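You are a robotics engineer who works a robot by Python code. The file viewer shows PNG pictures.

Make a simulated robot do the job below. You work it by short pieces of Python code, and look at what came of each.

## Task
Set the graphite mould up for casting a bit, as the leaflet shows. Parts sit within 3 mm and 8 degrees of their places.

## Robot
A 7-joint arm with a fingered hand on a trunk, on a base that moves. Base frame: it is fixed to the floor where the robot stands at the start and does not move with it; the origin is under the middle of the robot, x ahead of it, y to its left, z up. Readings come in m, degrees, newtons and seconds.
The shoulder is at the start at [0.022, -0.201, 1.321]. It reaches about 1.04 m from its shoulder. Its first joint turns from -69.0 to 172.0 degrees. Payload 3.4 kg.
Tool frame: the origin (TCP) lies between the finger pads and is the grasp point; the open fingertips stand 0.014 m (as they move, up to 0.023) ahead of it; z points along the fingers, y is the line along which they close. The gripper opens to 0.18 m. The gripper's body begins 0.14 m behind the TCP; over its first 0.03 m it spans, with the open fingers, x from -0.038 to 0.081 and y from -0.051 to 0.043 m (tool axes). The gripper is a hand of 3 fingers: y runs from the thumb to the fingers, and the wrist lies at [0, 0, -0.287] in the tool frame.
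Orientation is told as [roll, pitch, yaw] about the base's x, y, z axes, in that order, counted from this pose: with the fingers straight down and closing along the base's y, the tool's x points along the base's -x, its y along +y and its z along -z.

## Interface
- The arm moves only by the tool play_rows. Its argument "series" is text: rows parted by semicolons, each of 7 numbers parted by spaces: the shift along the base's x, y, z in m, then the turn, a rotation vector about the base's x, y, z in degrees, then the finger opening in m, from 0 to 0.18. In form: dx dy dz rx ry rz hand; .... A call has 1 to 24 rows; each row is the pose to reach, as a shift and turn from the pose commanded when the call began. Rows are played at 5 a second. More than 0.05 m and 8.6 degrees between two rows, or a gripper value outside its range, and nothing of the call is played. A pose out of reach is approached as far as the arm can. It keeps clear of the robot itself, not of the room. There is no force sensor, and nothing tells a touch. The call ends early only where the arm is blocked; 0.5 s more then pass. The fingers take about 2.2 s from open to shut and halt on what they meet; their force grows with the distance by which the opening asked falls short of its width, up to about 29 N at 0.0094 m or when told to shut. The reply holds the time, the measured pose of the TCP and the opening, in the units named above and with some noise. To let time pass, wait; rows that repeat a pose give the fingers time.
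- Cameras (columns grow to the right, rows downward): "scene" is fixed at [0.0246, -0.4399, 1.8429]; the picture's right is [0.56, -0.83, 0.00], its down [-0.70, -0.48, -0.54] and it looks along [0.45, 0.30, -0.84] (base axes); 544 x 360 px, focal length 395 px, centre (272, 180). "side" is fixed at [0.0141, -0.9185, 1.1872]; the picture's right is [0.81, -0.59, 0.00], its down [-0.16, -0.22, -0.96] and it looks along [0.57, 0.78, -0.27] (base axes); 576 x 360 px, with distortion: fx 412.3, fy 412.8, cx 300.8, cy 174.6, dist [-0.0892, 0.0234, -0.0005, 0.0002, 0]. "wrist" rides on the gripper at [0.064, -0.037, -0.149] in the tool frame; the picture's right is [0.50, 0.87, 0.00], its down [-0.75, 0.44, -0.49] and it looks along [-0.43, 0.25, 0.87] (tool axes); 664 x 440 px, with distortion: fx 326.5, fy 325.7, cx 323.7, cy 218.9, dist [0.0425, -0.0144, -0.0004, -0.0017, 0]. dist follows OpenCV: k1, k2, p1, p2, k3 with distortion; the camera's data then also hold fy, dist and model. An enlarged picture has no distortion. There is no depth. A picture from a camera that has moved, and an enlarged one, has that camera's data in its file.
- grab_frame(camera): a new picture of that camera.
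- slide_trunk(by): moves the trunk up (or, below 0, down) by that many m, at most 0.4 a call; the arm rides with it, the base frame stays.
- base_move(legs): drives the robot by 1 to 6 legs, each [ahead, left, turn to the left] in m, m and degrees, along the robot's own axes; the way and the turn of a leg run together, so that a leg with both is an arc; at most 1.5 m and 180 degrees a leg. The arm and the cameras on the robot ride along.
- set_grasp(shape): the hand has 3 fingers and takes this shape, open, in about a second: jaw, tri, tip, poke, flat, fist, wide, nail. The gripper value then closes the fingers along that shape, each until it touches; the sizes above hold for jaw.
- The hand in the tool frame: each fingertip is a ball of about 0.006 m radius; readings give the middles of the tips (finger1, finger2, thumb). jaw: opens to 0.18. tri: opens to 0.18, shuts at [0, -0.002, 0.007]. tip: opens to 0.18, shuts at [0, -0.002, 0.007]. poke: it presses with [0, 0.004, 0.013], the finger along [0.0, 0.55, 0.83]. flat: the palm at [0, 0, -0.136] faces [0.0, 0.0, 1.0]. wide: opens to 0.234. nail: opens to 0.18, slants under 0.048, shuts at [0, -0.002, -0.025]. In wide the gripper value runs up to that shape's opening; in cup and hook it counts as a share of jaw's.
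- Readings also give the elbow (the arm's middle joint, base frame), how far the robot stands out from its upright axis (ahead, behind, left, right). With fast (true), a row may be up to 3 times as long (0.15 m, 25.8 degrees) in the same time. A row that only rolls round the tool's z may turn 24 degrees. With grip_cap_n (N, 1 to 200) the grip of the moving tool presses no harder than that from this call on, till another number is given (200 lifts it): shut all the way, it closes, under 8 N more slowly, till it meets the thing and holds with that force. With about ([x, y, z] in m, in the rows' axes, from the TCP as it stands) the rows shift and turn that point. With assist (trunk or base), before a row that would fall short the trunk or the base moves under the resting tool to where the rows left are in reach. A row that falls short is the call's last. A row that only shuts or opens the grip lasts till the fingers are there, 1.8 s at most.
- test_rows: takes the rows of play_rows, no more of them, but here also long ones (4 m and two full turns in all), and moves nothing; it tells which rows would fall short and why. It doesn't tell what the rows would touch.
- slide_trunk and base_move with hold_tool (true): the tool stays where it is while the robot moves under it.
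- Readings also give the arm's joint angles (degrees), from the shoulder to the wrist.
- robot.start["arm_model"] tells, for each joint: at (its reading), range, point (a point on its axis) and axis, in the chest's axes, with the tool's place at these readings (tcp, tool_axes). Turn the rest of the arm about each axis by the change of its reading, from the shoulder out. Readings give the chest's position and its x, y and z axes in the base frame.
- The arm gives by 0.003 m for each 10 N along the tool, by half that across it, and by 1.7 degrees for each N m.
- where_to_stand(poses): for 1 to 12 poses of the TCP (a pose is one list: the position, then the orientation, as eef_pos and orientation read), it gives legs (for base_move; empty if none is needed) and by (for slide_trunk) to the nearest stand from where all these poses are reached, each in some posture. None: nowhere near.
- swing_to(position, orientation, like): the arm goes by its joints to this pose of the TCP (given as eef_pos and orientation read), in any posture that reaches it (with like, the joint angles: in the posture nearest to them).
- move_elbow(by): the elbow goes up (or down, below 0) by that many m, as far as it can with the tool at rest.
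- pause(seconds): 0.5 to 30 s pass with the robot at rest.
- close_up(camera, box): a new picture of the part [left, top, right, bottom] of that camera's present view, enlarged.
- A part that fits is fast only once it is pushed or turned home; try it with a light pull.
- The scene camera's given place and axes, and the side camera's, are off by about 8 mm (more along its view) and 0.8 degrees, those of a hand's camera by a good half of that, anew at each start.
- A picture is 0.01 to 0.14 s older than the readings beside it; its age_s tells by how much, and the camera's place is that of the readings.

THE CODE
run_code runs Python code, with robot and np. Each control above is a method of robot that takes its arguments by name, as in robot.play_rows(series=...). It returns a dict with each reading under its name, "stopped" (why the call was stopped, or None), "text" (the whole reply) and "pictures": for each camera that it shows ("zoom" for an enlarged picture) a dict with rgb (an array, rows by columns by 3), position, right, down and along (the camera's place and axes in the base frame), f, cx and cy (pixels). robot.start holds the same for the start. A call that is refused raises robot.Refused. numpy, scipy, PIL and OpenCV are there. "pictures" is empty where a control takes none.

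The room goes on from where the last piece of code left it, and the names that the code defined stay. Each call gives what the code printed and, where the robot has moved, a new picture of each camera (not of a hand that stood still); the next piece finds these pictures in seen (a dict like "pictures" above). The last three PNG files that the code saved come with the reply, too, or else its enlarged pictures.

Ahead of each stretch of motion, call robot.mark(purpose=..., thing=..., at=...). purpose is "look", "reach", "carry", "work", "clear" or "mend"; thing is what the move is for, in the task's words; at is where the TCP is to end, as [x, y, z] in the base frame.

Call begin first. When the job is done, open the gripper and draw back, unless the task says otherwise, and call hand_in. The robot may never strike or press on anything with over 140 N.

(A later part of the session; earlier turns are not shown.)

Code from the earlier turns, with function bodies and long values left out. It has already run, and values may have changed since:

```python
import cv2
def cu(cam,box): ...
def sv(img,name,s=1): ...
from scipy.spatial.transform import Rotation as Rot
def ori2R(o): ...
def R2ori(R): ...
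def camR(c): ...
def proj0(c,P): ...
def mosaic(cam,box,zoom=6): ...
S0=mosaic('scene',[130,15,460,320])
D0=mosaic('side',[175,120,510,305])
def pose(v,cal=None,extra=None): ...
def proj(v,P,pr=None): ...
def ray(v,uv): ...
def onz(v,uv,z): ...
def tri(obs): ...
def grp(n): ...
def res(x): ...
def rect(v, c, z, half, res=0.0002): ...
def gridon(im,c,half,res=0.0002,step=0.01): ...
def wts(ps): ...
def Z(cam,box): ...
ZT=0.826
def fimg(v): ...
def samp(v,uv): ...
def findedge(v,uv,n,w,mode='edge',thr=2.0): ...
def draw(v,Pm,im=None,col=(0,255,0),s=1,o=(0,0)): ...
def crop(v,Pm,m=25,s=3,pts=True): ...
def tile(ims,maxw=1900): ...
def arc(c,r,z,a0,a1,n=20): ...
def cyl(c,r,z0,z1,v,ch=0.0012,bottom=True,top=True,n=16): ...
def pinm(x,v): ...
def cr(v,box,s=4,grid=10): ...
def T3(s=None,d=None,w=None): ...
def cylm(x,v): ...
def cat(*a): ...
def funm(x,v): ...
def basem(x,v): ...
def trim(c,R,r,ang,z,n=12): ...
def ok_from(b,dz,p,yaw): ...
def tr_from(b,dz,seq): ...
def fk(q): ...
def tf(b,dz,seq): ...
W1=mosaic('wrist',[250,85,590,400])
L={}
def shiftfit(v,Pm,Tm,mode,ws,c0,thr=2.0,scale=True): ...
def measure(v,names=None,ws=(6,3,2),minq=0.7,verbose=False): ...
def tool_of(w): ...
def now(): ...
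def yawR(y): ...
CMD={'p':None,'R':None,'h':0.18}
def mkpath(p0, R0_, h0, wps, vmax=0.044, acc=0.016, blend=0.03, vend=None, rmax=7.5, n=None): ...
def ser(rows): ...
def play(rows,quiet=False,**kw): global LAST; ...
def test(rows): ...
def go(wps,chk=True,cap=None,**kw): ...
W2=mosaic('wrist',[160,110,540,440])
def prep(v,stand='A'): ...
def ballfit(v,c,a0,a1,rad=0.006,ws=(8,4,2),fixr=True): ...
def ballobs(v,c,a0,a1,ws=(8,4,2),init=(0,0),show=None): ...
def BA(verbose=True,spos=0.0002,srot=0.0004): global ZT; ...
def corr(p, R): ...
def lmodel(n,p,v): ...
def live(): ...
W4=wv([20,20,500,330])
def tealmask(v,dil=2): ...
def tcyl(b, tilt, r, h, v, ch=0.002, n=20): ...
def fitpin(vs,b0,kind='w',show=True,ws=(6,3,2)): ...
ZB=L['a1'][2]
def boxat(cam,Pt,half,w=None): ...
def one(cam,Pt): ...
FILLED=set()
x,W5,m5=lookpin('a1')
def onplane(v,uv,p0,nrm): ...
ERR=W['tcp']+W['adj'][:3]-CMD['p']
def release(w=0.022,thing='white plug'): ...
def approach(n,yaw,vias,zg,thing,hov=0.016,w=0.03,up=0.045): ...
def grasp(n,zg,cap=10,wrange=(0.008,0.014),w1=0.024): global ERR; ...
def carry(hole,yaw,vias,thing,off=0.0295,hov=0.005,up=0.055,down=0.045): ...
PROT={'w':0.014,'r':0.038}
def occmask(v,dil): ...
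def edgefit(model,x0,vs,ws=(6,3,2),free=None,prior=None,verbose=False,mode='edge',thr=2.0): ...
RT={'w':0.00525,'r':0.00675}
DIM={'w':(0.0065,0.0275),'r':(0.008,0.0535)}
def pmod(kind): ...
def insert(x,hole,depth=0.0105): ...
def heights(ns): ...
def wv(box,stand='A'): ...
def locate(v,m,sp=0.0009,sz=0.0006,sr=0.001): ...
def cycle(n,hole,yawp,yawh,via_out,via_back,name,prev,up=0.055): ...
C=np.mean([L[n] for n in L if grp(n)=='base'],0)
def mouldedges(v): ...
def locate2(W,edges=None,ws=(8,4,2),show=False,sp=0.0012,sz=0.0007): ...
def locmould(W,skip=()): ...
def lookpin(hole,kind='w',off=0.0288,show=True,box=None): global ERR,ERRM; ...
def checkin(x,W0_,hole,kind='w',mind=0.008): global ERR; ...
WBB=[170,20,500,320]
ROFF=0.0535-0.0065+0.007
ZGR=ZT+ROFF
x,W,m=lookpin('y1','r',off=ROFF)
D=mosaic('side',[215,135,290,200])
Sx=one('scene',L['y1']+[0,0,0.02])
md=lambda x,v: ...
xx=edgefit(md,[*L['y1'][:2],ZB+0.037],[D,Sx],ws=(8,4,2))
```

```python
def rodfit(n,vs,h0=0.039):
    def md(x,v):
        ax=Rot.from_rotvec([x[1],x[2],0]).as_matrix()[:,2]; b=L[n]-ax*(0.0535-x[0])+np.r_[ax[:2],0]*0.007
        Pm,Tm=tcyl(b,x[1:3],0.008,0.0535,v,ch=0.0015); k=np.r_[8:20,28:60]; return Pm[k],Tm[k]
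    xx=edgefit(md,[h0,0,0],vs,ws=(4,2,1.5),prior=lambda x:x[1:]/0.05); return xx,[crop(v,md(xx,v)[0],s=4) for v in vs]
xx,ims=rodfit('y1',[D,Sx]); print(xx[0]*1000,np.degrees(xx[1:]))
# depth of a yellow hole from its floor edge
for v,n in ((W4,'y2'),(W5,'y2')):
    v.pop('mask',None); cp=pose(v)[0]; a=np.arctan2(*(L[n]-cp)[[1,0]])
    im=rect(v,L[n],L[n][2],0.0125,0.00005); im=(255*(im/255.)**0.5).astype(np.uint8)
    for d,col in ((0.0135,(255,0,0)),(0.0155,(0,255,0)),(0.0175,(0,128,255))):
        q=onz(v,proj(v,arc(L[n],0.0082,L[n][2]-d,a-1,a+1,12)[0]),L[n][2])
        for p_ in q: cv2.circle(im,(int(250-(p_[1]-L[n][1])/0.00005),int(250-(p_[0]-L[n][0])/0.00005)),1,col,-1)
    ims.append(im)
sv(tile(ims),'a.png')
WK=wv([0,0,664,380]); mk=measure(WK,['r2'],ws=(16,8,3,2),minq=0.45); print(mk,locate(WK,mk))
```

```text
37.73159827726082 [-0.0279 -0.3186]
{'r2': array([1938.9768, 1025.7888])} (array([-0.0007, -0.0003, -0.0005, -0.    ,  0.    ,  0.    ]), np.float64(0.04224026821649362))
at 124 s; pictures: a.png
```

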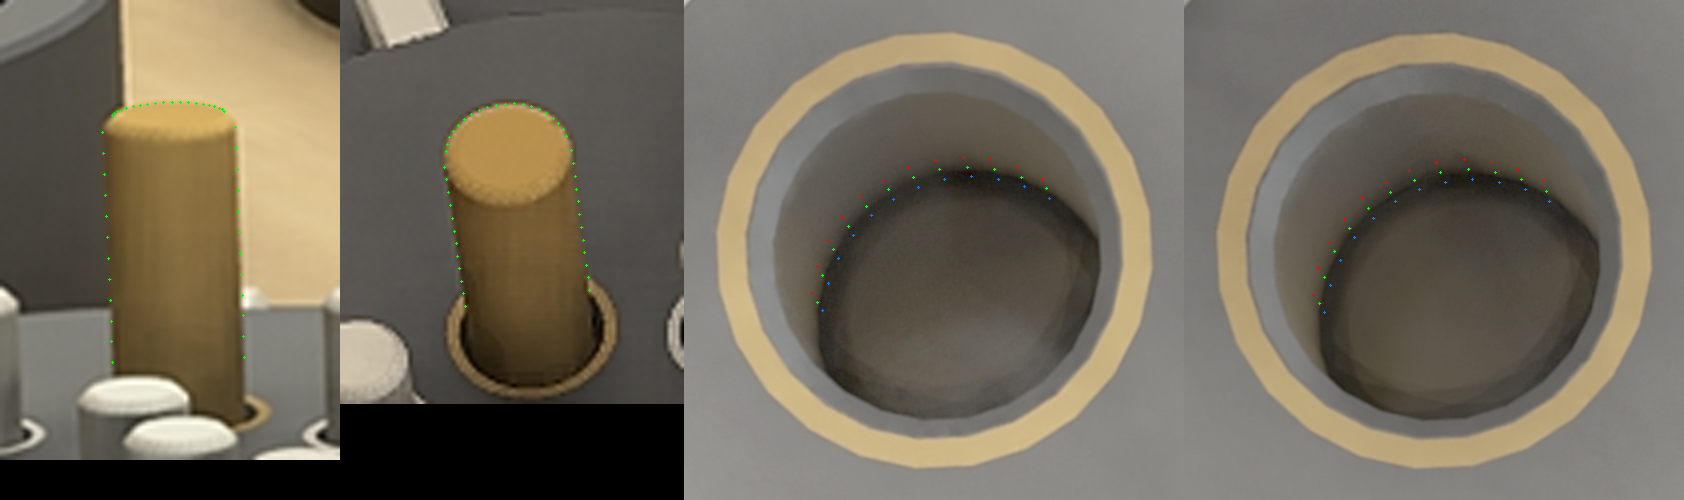

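```python
PROT['r']=0.0377
grasp('r2',ZGR,wrange=(0.011,0.017),w1=0.027)
carry('y2',-5,[(0.68,-0.13,0.99)],'second yellow rod into its hole',up=0.09,off=ROFF,hov=0.005,down=0.04)
x,W,m=lookpin('y2','r',off=ROFF-0.0004)
```

```text
seen ['r2'] adj [-0.66 -0.29 -0.49] move [  0.    0.7 -16.1]
t 126.5 rows 4 tcp [ 0.8069 -0.3233  0.8746] ori [ 0.18  0.16 -5.13] err mm [-1.7  1.   1.3] w 0.0115 q [73.2, 43.2, -86.1, 78.0, 79.2, -79.7, -49.5] chest z 1.323
t 130.5 rows 18 tcp [0.5628 0.0357 0.9329] ori [ 0.15  0.1  -5.1 ] err mm [-1.6  3.3  3.3] w 0.0114 q [74.0, 24.2, -91.3, 123.6, 73.1, -91.7, 14.5] chest z 1.3244
lm 2 adj [-0.72 -1.29 -0.02] end-tcp [ -0.38  -0.17 -52.7 ] tilt [-1.6  0.2] end-hole [-0.26  1.    6.88] ERR [-2.3  2.   3.3]
at 131 s; pictures: scene, wrist, side, a.png
```

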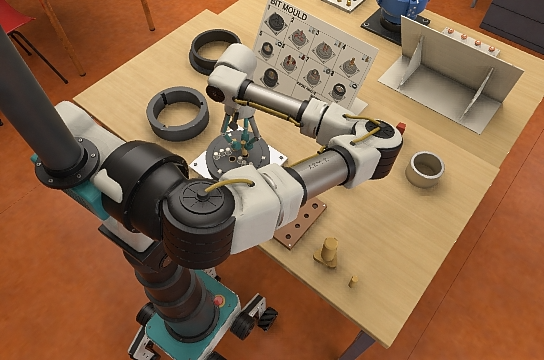

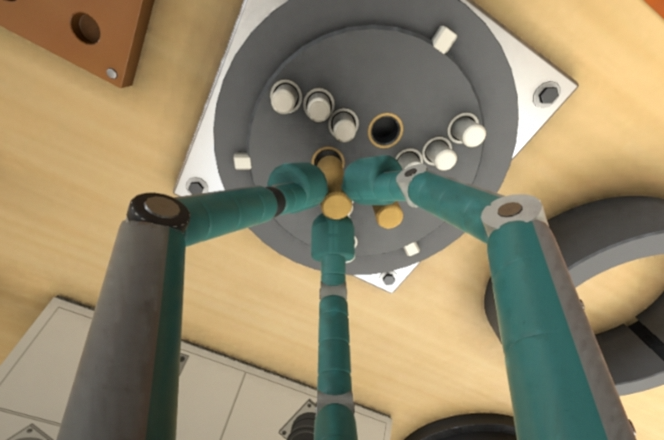

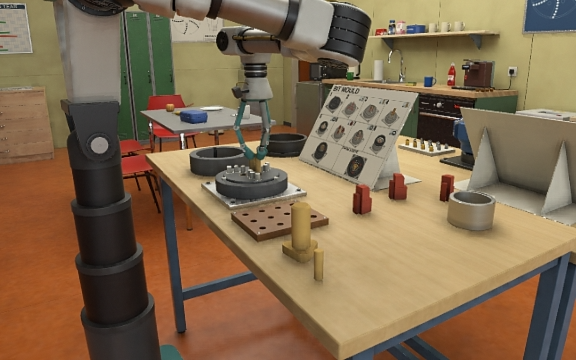

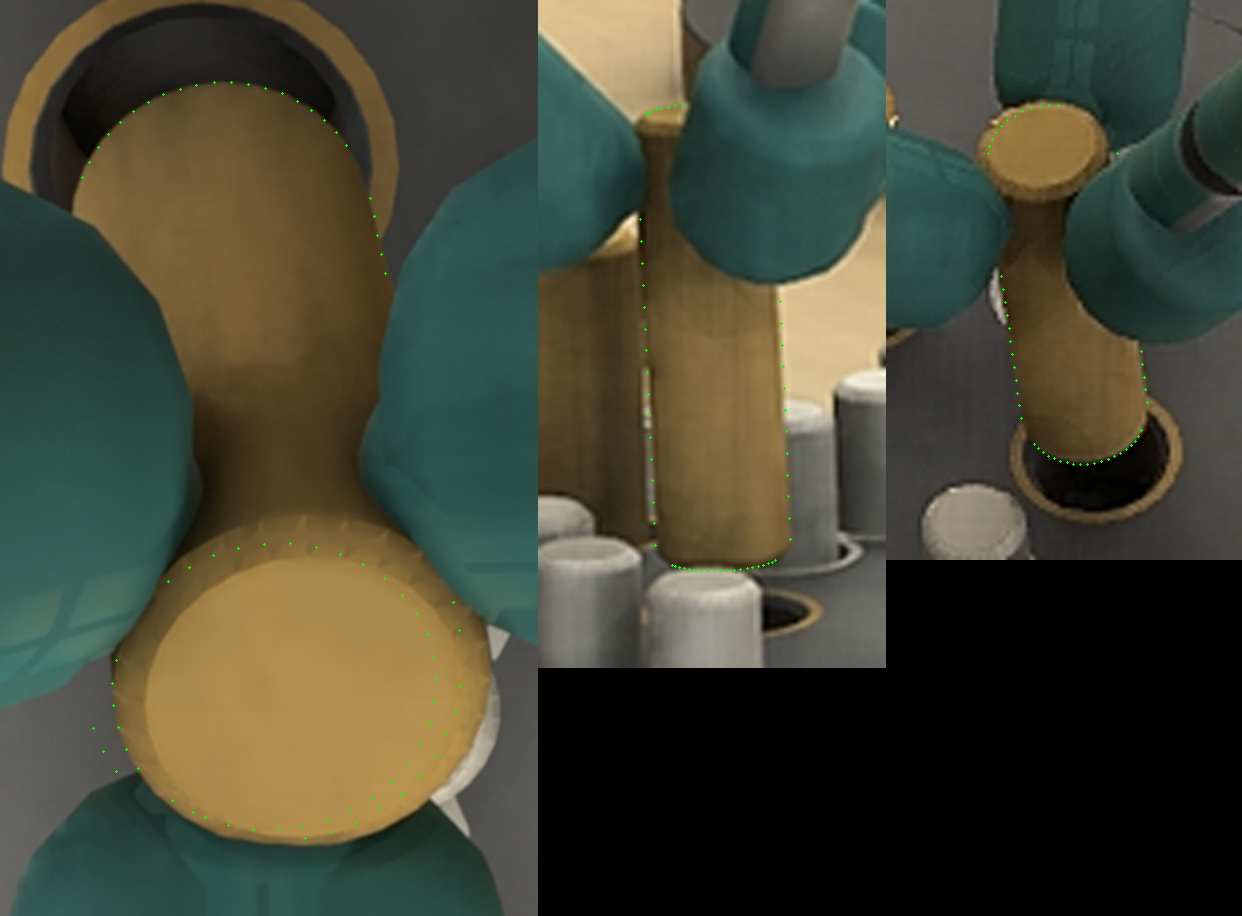

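```python
def refit(x0,W,kind,off):
    T=W['tcp']+W['adj'][:3]; b0=T-[0,0,off]; vs=[W,one('side',b0),one('scene',b0)]; mod=pmod(kind)
    for v in vs: v['T']=T; occmask(v,4 if v['cam']=='wrist' else 2)
    x=edgefit(mod,x0,vs,ws=(4,2,1.5),prior=lambda x:np.r_[(x[2]-(T[2]-off))/0.0005,x[3:5]/0.1],thr=1.0); ims=[]
    for v in vs:
        Pa=mod(x,v)[0]; Pm=Pa[v['mask'](Pa,proj(v,Pa))]; ims.append(crop(v,Pm,m=40 if v['cam']=='wrist' else 25,s=2 if v['cam']=='wrist' else 4))
    sv(tile(ims),'a.png'); return x
x=refit(np.r_[x[:3],np.radians([-2.9,0.2])],W,'r',0.053); print((x[:3]-L['y2'])*1000,np.degrees(x[3:]))
```

```text
[-0.2004  0.8961  6.7355] [-3.3002  0.2265]
at 131 s; pictures: a.png
```

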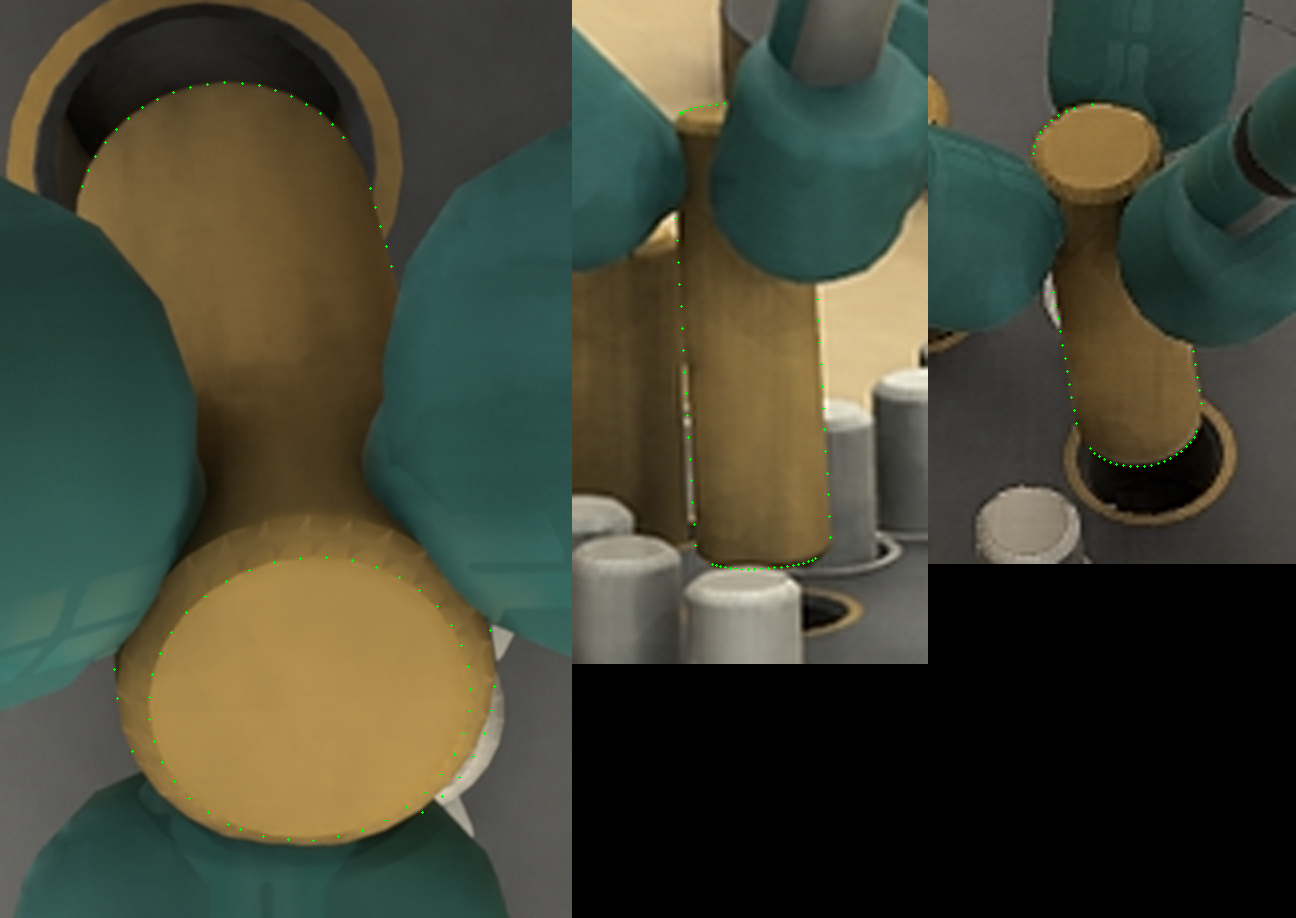

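```python
def insert2(x,W,hole,depth):
    T=W['tcp']+W['adj'][:3]; Q=Rot.from_rotvec([-x[3],-x[4],0]).as_matrix()
    Tn=L[hole]+Q@(T-x[:3]); pc=CMD['p']+(Tn-T); Rn=Q@CMD['R']
    gap=x[2]-L[hole][2]
    return go([(pc+[0,0,min(0.0025,gap-0.0005)],Rn,0),(pc-[0,0,depth],Rn,0)],vmax=0.005,acc=0.003,blend=0.001,chk=False,rmax=1.5)
def checkin(x,W0_,hole,kind='w',mind=0.008):
    global ERR
    W=wv(WBB); e,m=locmould(W,[hole]); T=W['tcp']+e[:3]; T0=W0_['tcp']+W0_['adj'][:3]; r_,h_=DIM[kind]
    top0=W['Rt']@W0_['Rt'].T@(x[:3]+Rot.from_rotvec([x[3],x[4],0]).as_matrix()[:,2]*h_-T0)
    tealmask(W,4); md=lambda y,v: arc(T[:2]+y[:2],RT[kind],T[2]+y[2],0,6.2,60)
    y=edgefit(md,top0,[W],ws=(6,3,2),free=[0,1],thr=1.0); ERR=T-CMD['p']
    depth=ZB-(T[2]+top0[2]-h_)
    print('top moved in hand',((y-top0)*1000).round(2),'depth %.1f'%(depth*1000),'top-hole',((T+y-L[hole])[:2]*1000).round(2))
    sv(tile([crop(W,md(y,W)[0],m=220,s=1),cr(one('side',L[hole]+[0,0,0.015]),[180,60,380,280],3,0)]),'b.png')
    return np.abs(y-top0).max()<0.0012 and depth>mind
r=insert2(x,W,'y2',0.013); print(checkin(x,W,'y2','r',0.011))
```

```text
t 132.2 rows 7 tcp [0.5632 0.0303 0.913 ] ori [ 3.18  0.07 -5.09] err mm [-1.2  1.9  3.2] w 0.0115 q [71.7, 27.1, -92.8, 124.4, 69.2, -87.2, 12.9] chest z 1.3272
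top moved in hand [0.18 0.1  0.  ] depth 13.0 top-hole [ 0.48 -0.06]
True
at 132 s; pictures: scene, wrist, side, b.png
```

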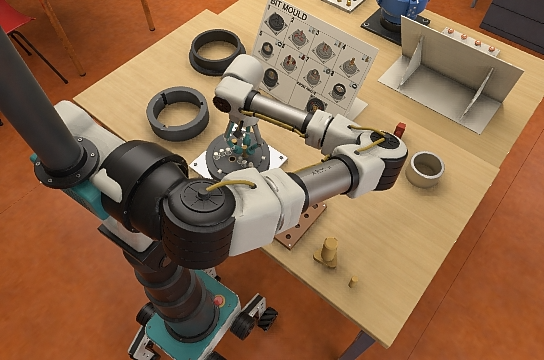

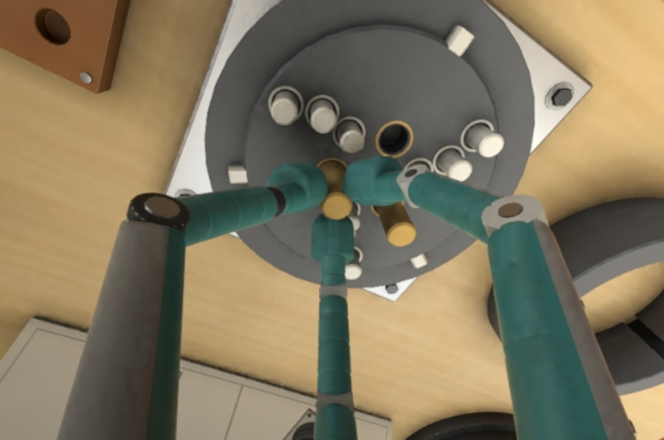

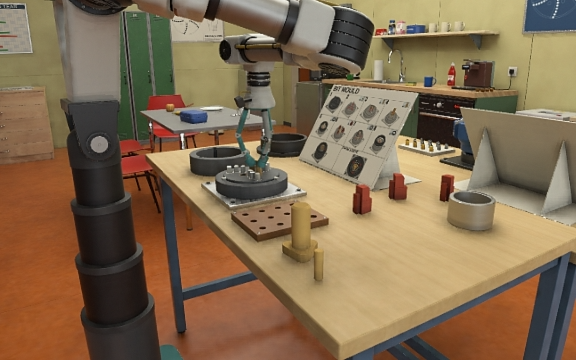

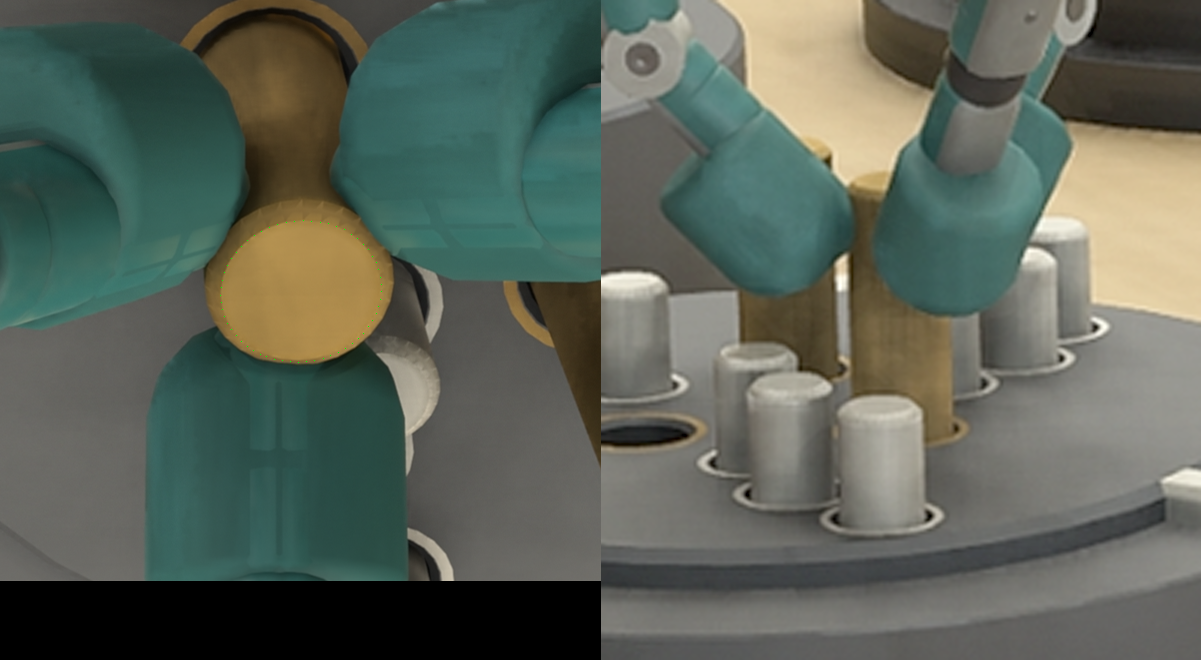

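```python
release(0.024,'yellow rod'); FILLED.add('y2')
robot.mark(purpose='reach',thing='third yellow rod',at=[float(L['r3'][0]),float(L['r3'][1]),float(ZGR)])
p0=CMD['p'].copy()
go([(p0+[0,0,0.022],CMD['R'],0.024),(p0+[0,0,0.055],None),((0.595,-0.12,0.985),None),((0.60,-0.25,0.985),yawR(8),0.033)],blend=0.035)
def basemove(legs,**kw):
    global ERR
    pa,Ra=now(); r=robot.base_move(legs=legs,**kw); pb,Rb=now()
    dy=R2ori(Rb)[2]-R2ori(Ra)[2]
    CMD['R']=Rot.from_euler('z',dy,degrees=True).as_matrix()@CMD['R']
    CMD['p']=(pb+np.array(r['eef_pos']))/2-ERR-np.array([0.0008,0.0007,0])
    print(r['stopped'],r['robot x, y, heading'],pb,R2ori(Rb).round(2),r['joint angles']); return r
r=basemove([[-0.08,0,0]])
g=np.r_[L['r3'][:2],ZGR]; hv=g+[0,0,0.016]-ERR
go([((0.47,-0.40,0.985),None),(hv+[0,0,0.06],yawR(22),0.033),(hv,yawR(22),0.033)],blend=0.035,vend=0.012)
D=mosaic('side',[215,135,290,200]); Sx=one('scene',L['y2']+[0,0,0.02])
xx,ims=rodfit('y2',[D,Sx],0.038); print(xx[0]*1000,np.degrees(xx[1:])); sv(tile(ims),'a.png')
```

```text
t 136.7 rows 11 tcp [ 0.5981 -0.2488  0.986 ] ori [ 0.26 -0.14  7.77] err mm [-1.9  1.2  1. ] w 0.0328 q [77.4, 64.0, -84.2, 131.3, 81.7, -89.4, -30.6] chest z 1.3245
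None [0.0732, -0.0012, -0.1] [ 0.5164 -0.2491  0.9859] [ 0.17 -0.12  7.6 ] [77.4, 63.9, -84.3, 131.3, 81.6, -89.4, -30.5]
t 140.8 rows 11 tcp [ 0.4106 -0.425   0.8925] ori [-0.11 -0.13 21.96] err mm [-1.1  2.5  4.1] w 0.0328 q [62.5, 91.8, -90.3, 134.1, 69.6, -69.6, -65.8] chest z 1.3264
37.79140960967296 [-0.0036  0.255 ]
at 141 s; pictures: scene, wrist, side, a.png
```

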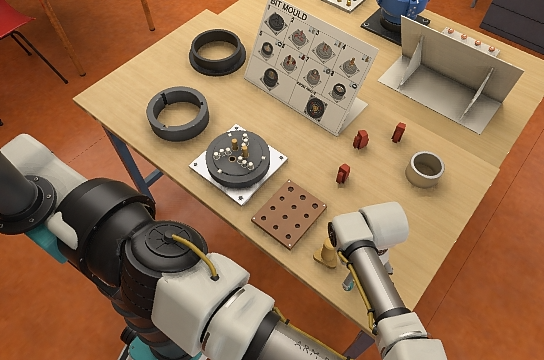

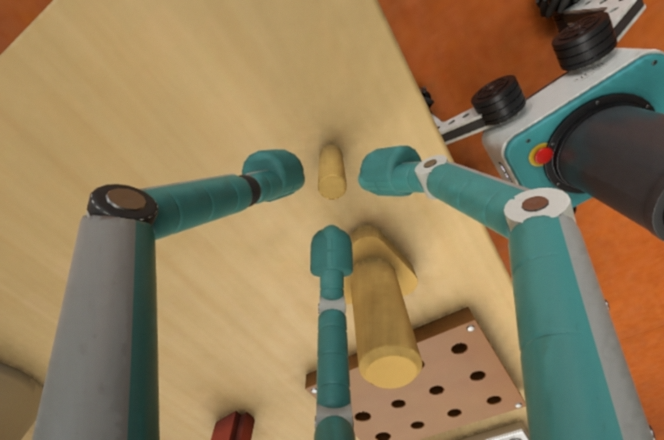

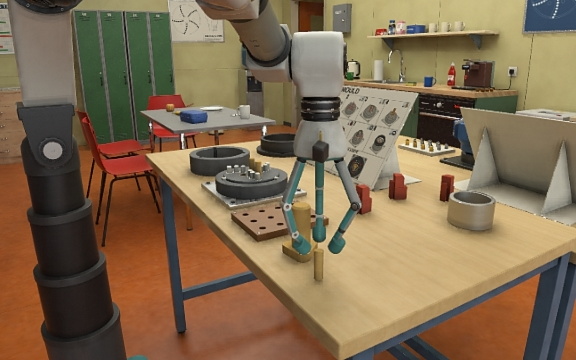

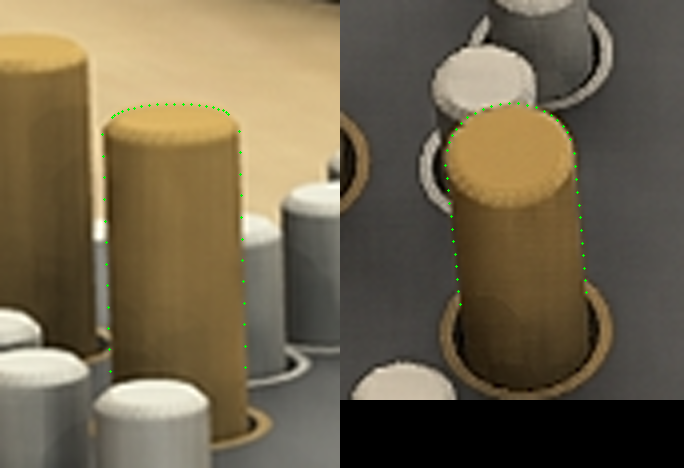

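```python
WC=wv([280,200,540,430])
grasp('r3',ZGR+0.001,wrange=(0.011,0.017),w1=0.027)
ERRM=ERR+np.array([-0.0003,-0.0005,0.0005])
carry('y3',25,[(0.52,-0.36,0.995),(0.545,-0.14,0.995)],'third yellow rod into its hole',up=0.09,off=ROFF+0.0005,hov=0.005,down=0.04)
x,W,m=lookpin('y3','r',off=ROFF)
```

```text
seen ['r3'] adj [ 0.84  0.41 -0.36] move [ -1.7  -1.  -15.5]
t 142.9 rows 4 tcp [ 0.4088 -0.425   0.8766] ori [-0.17 -0.22 21.96] err mm [-1.3  3.6  3.7] w 0.0118 q [60.9, 91.2, -91.5, 133.1, 67.6, -67.7, -65.4] chest z 1.3264
t 147.6 rows 21 tcp [0.527  0.0577 0.9326] ori [ 0.32 -0.4  24.7 ] err mm [-1.5  3.1  4. ] w 0.0126 q [74.8, 20.1, -90.6, 114.2, 73.9, -90.4, -20.6] chest z 1.3262
lm 1 adj [ 0.12 -0.64 -0.46] end-tcp [  0.48   0.03 -53.93] tilt [-0.8 -0.3] end-hole [-0.34  0.1   4.89] ERR [-1.4  2.5  3.5]
at 148 s; pictures: scene, wrist, side, a.png
```

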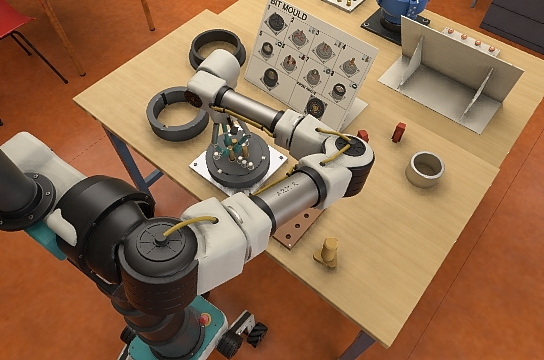

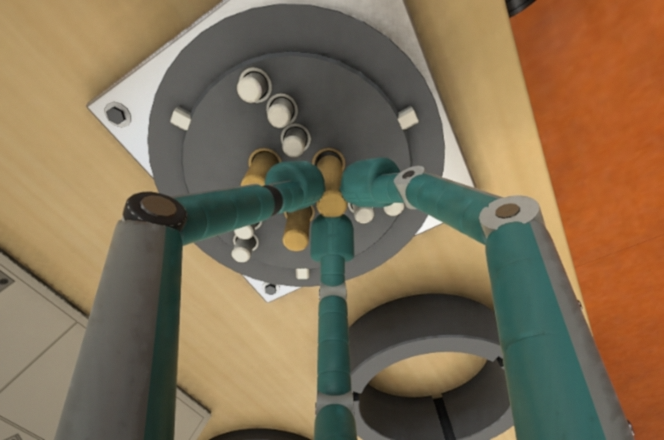

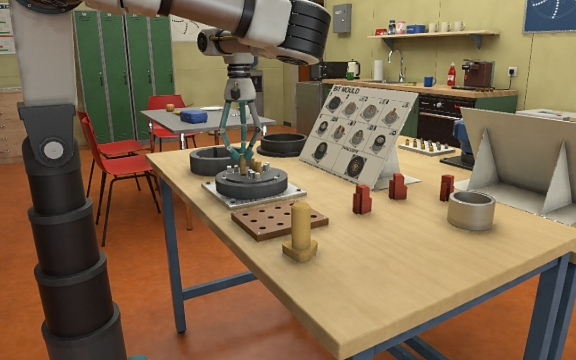

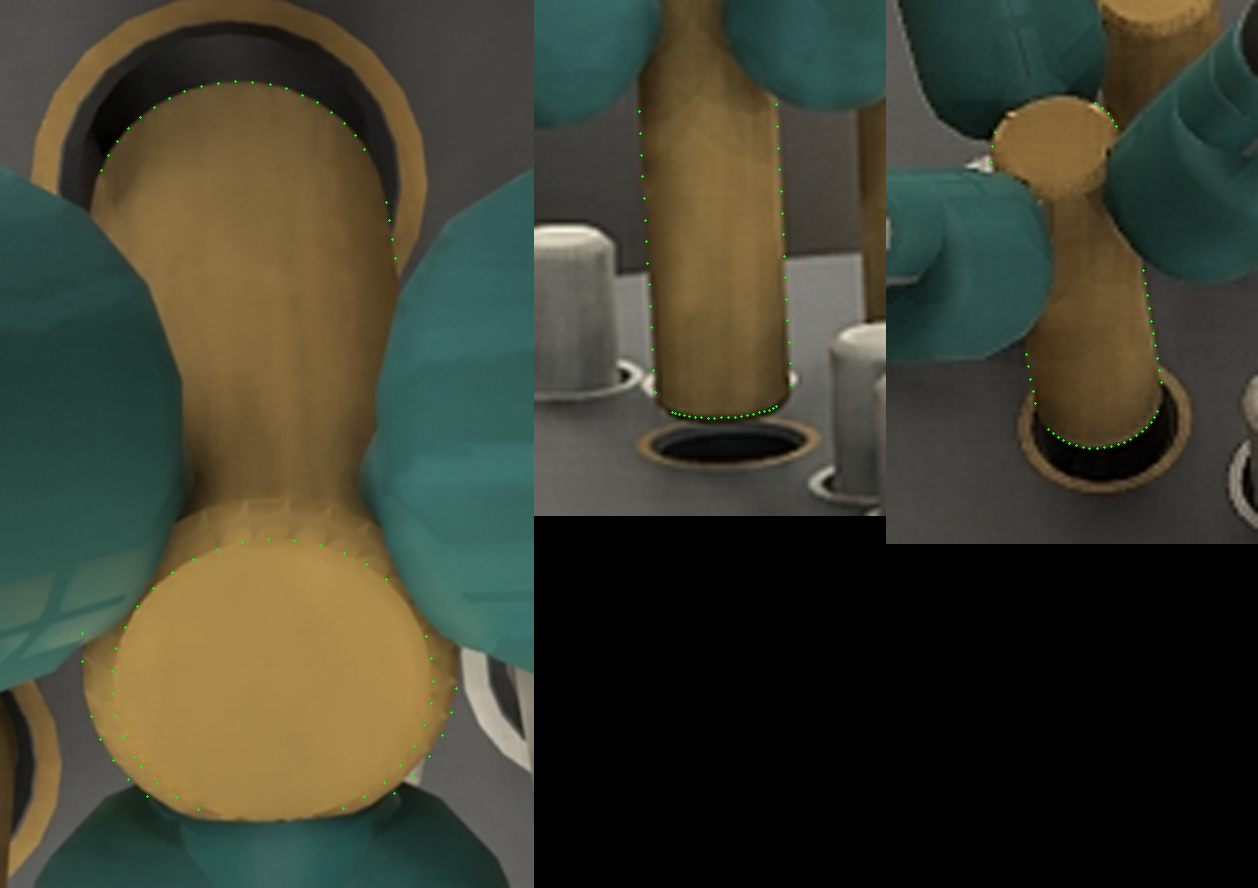

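```python
r=insert2(x,W,'y3',0.012); print(checkin(x,W,'y3','r',0.010))
def corem(x,v,D_=None):
    # x: bottom centre(3), tilt(2), angle ; D_: stem r, height, foot R, foot r, foot h, top flat r
    rs,h,R,rf,hf,rt=CD if D_ is None else D_
    Q=Rot.from_rotvec([x[3],x[4],0]).as_matrix(); cp=Q.T@(pose(v)[0]-x[:3]); a=np.arctan2(cp[1],cp[0]); hh=np.arccos(rs/np.linalg.norm(cp[:2])); out=[]
    for sg in(1,-1):
        zz=np.linspace(hf+0.003,h-0.005,24); out.append((np.c_[np.full(24,rs*np.cos(a+sg*hh)),np.full(24,rs*np.sin(a+sg*hh)),zz],np.tile([0,0,-sg*1.],(24,1))))
    out.append(arc([0,0],rt,h,0,6.2,40)); out.append(arc([0,0],rs,hf,a-1.2,a+1.2,16))
    out.append(trim([0,0],R,rf,x[5],hf,8)); out.append(trim([0,0],R,rf,x[5],0.0,8))
    Pm,Tm=cat(*out); return Pm@Q.T+x[:3],Tm@Q.T
def corevis(x,v,D_=None):
    rs,h,R,rf,hf,rt=CD if D_ is None else D_
    Pm,Tm=corem(x,v,D_); cp=pose(v)[0]; n=len(Pm); vis=np.ones(n,bool)
    nrm=np.cross(Tm,[0,0,1.]); facing=((cp-Pm)*nrm).sum(1)>0
    vis[-48:]&=facing[-48:]
    d=cp-Pm[-96:]; t=np.clip(((x[:2]-Pm[-96:,:2])*d[:,:2]).sum(1)/(d[:,:2]**2).sum(1),0,1); q=Pm[-96:]+t[:,None]*d
    vis[-96:]&=~((np.linalg.norm(q[:,:2]-x[:2],axis=1)<rs+0.001)&(q[:,2]<x[2]+h+0.02)&(t>0))
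    return vis
CD=np.array([0.0178,0.098,0.024,0.0125,0.0165,0.0145])
x0=np.r_[0.4405,-0.3325,ZT,0,0,np.radians(4)]
vs=[S0,D0,W1,W2]
for v in vs:
    tealmask(v,4); v['mask']=(lambda tm,vis:(lambda Pm,uv: tm(Pm,uv)&vis))(v['mask'],corevis(x0,v))
md=lambda y,v: corem(np.r_[y[:2],ZT,0,0,y[2]],v,y[3:])
y=edgefit(md,np.r_[x0[:2],x0[5],CD],vs,ws=(10,6,3,2),thr=1.0); print(y[:2],np.degrees(y[2]),y[3:]*1000)
CD=y[3:]; XC=np.r_[y[:2],ZT,0,0,y[2]]
sv(tile([crop(v,md(y,v)[0][corevis(XC,v)],s=2 if v is not W2 else 1) for v in vs]),'a.png')
for v in vs: v.pop('mask')
print([np.degrees(np.arctan2(*(L[n]-C)[[1,0]])) for n in('y1','y2','y3')],[np.linalg.norm(L[n]-C) for n in('y1','y2','y3')])
```

```text
t 149.0 rows 5 tcp [0.5283 0.0587 0.9165] ori [ 0.85 -0.14 24.77] err mm [-0.8  4.9  4.8] w 0.0126 q [73.5, 20.2, -91.4, 113.1, 72.5, -89.0, -21.6] chest z 1.3262
top moved in hand [0.06 0.09 0.  ] depth 11.1 top-hole [0.37 0.89]
True
[ 0.4403 -0.3327] 3.6990263216548813 [17.9126 99.1011 23.3454 13.7226 16.371  14.2357]
[np.float64(55.09443372042532), np.float64(-64.86632114280945), np.float64(175.12735202311003)] [np.float64(0.02395370788006985), np.float64(0.024000056945767158), np.float64(0.02397037850165524)]
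at 149 s; pictures: scene, wrist, side, b.png, a.png
```

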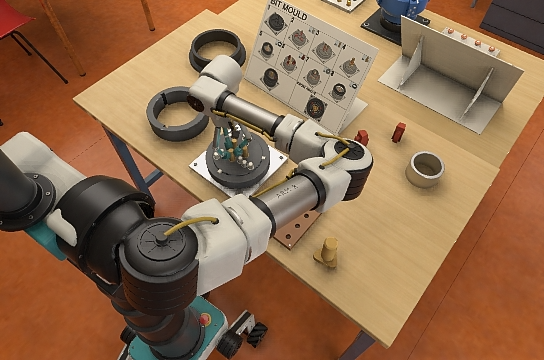

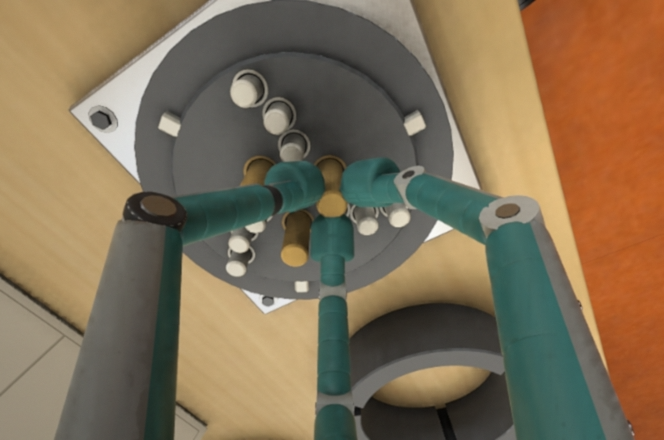

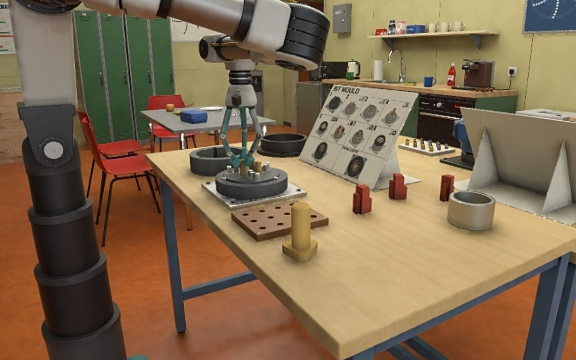

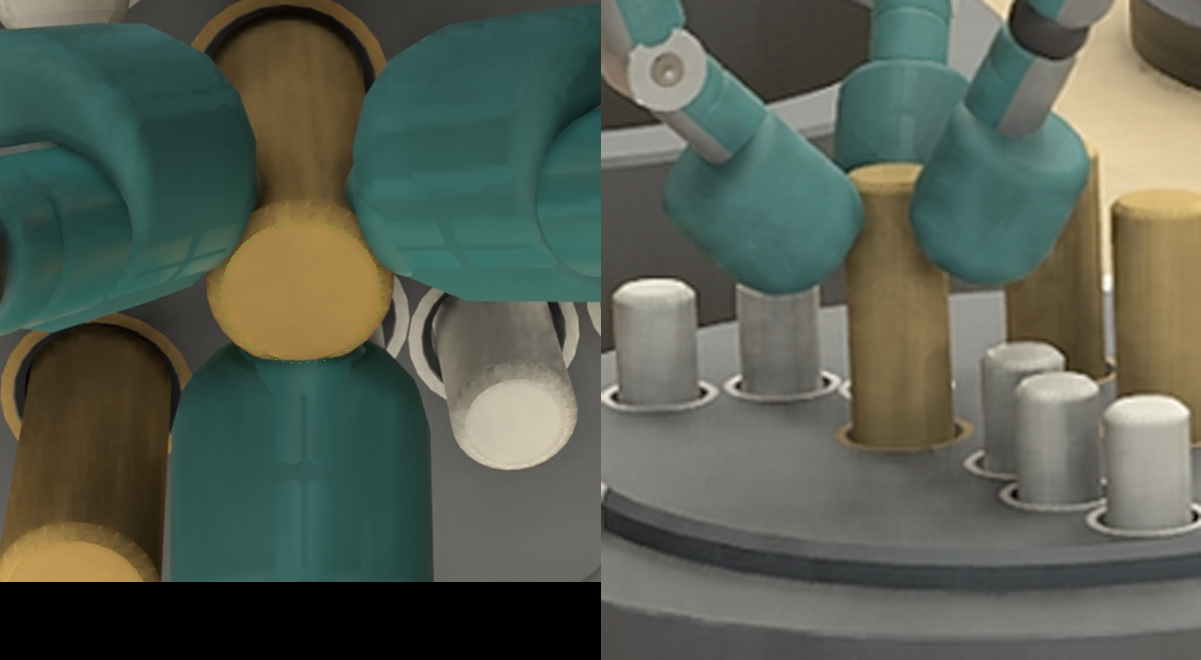

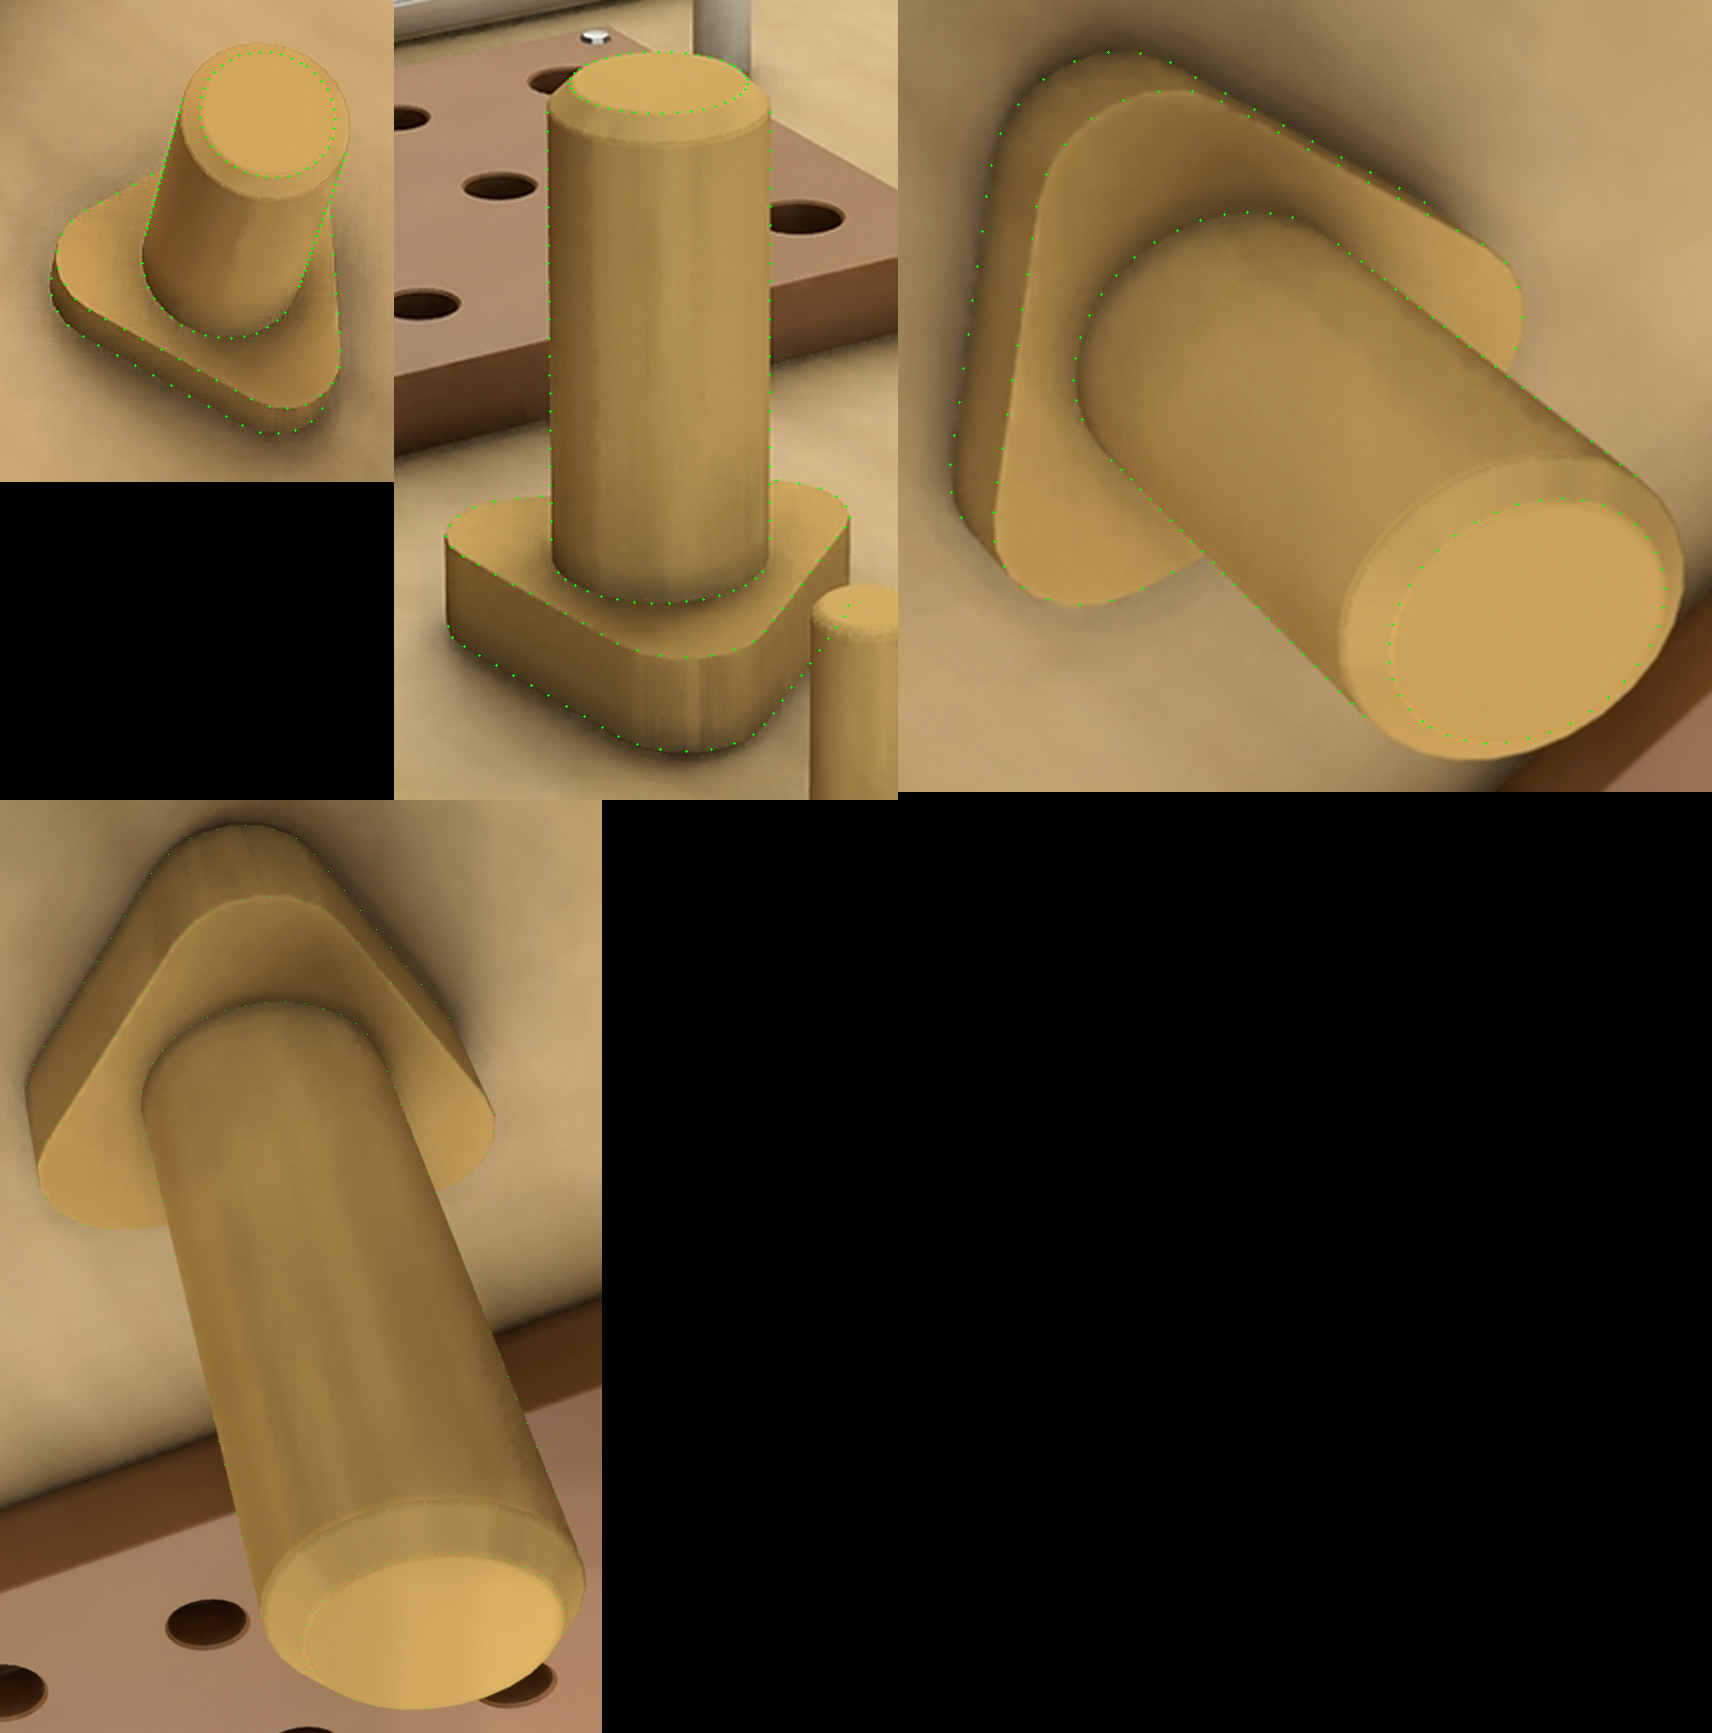

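```python
release(0.023,'yellow rod'); FILLED.add('y3')
COFF=0.086
g=np.r_[XC[:2],ZT+COFF]; robot.mark(purpose='reach',thing='yellow centre core',at=list(map(float,g)))
ERR=np.array([-0.0005,0.0028,0.0035]); p0=CMD['p'].copy(); hv=g+[0,0,0.018]-ERR
go([(p0+[0,0,0.022],CMD['R'],0.023),(p0+[0,0,0.055],None),((0.52,-0.15,0.985),None),(hv+[0.003,0,0.052],yawR(-26.3),0.058),(hv,yawR(-26.3),0.058)],blend=0.035,vend=0.012)
D=mosaic('side',[215,135,290,200]); Sx=one('scene',L['y3']+[0,0,0.02]); ims=[]
for n in ('y1','y2','y3'):
    xx,im=rodfit(n,[D,Sx],0.038); print(n,xx[0]*1000,np.degrees(xx[1:])); ims+=im
heights([n for n in FILLED if n[0]!='y'])
def loccore(W,x):
    tealmask(W,6); Pm,Tm=corem(x,W); vis=corevis(x,W); return locate2(W,(Pm[vis],Tm[vis]),ws=(14,8,4,2))
W=wv([230,80,440,290]); e=loccore(W,XC); T=W['tcp']+e[:3]; print(e[:3]*1000,(g-T)*1000,R2ori(W['Rt']))
sv(tile(ims+[crop(W,corem(XC,W)[0][corevis(XC,W)],s=1)]),'a.png')
```

```text
t 154.0 rows 16 tcp [ 0.4409 -0.3321  0.9263] ori [  0.08  -0.09 -26.46] err mm [0.1 3.4 4.2] w 0.0567 q [64.2, 80.8, -84.7, 138.7, 71.5, -79.9, -4.1] chest z 1.3271
y1 37.73894964487649 [ 0.025  -0.3658]
y2 37.77802806836002 [-0.065   0.3182]
y3 37.78244616708857 [ 0.5716 -0.2596]
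proud {'c3': np.float64(14.8), 'a3': np.float64(15.2), 'c2': np.float64(13.7), 'a2': np.float64(15.5), 'b3': np.float64(14.2), 'b1': np.float64(13.3), 'b2': np.float64(15.3), 'c1': np.float64(13.6), 'a1': np.float64(14.1)}
[-1.168  -0.5451  0.4659] [  0.5759  -0.0852 -19.1545] [  0.0753  -0.09   -26.4573]
at 154 s; pictures: scene, wrist, side, c.png, a.png
```

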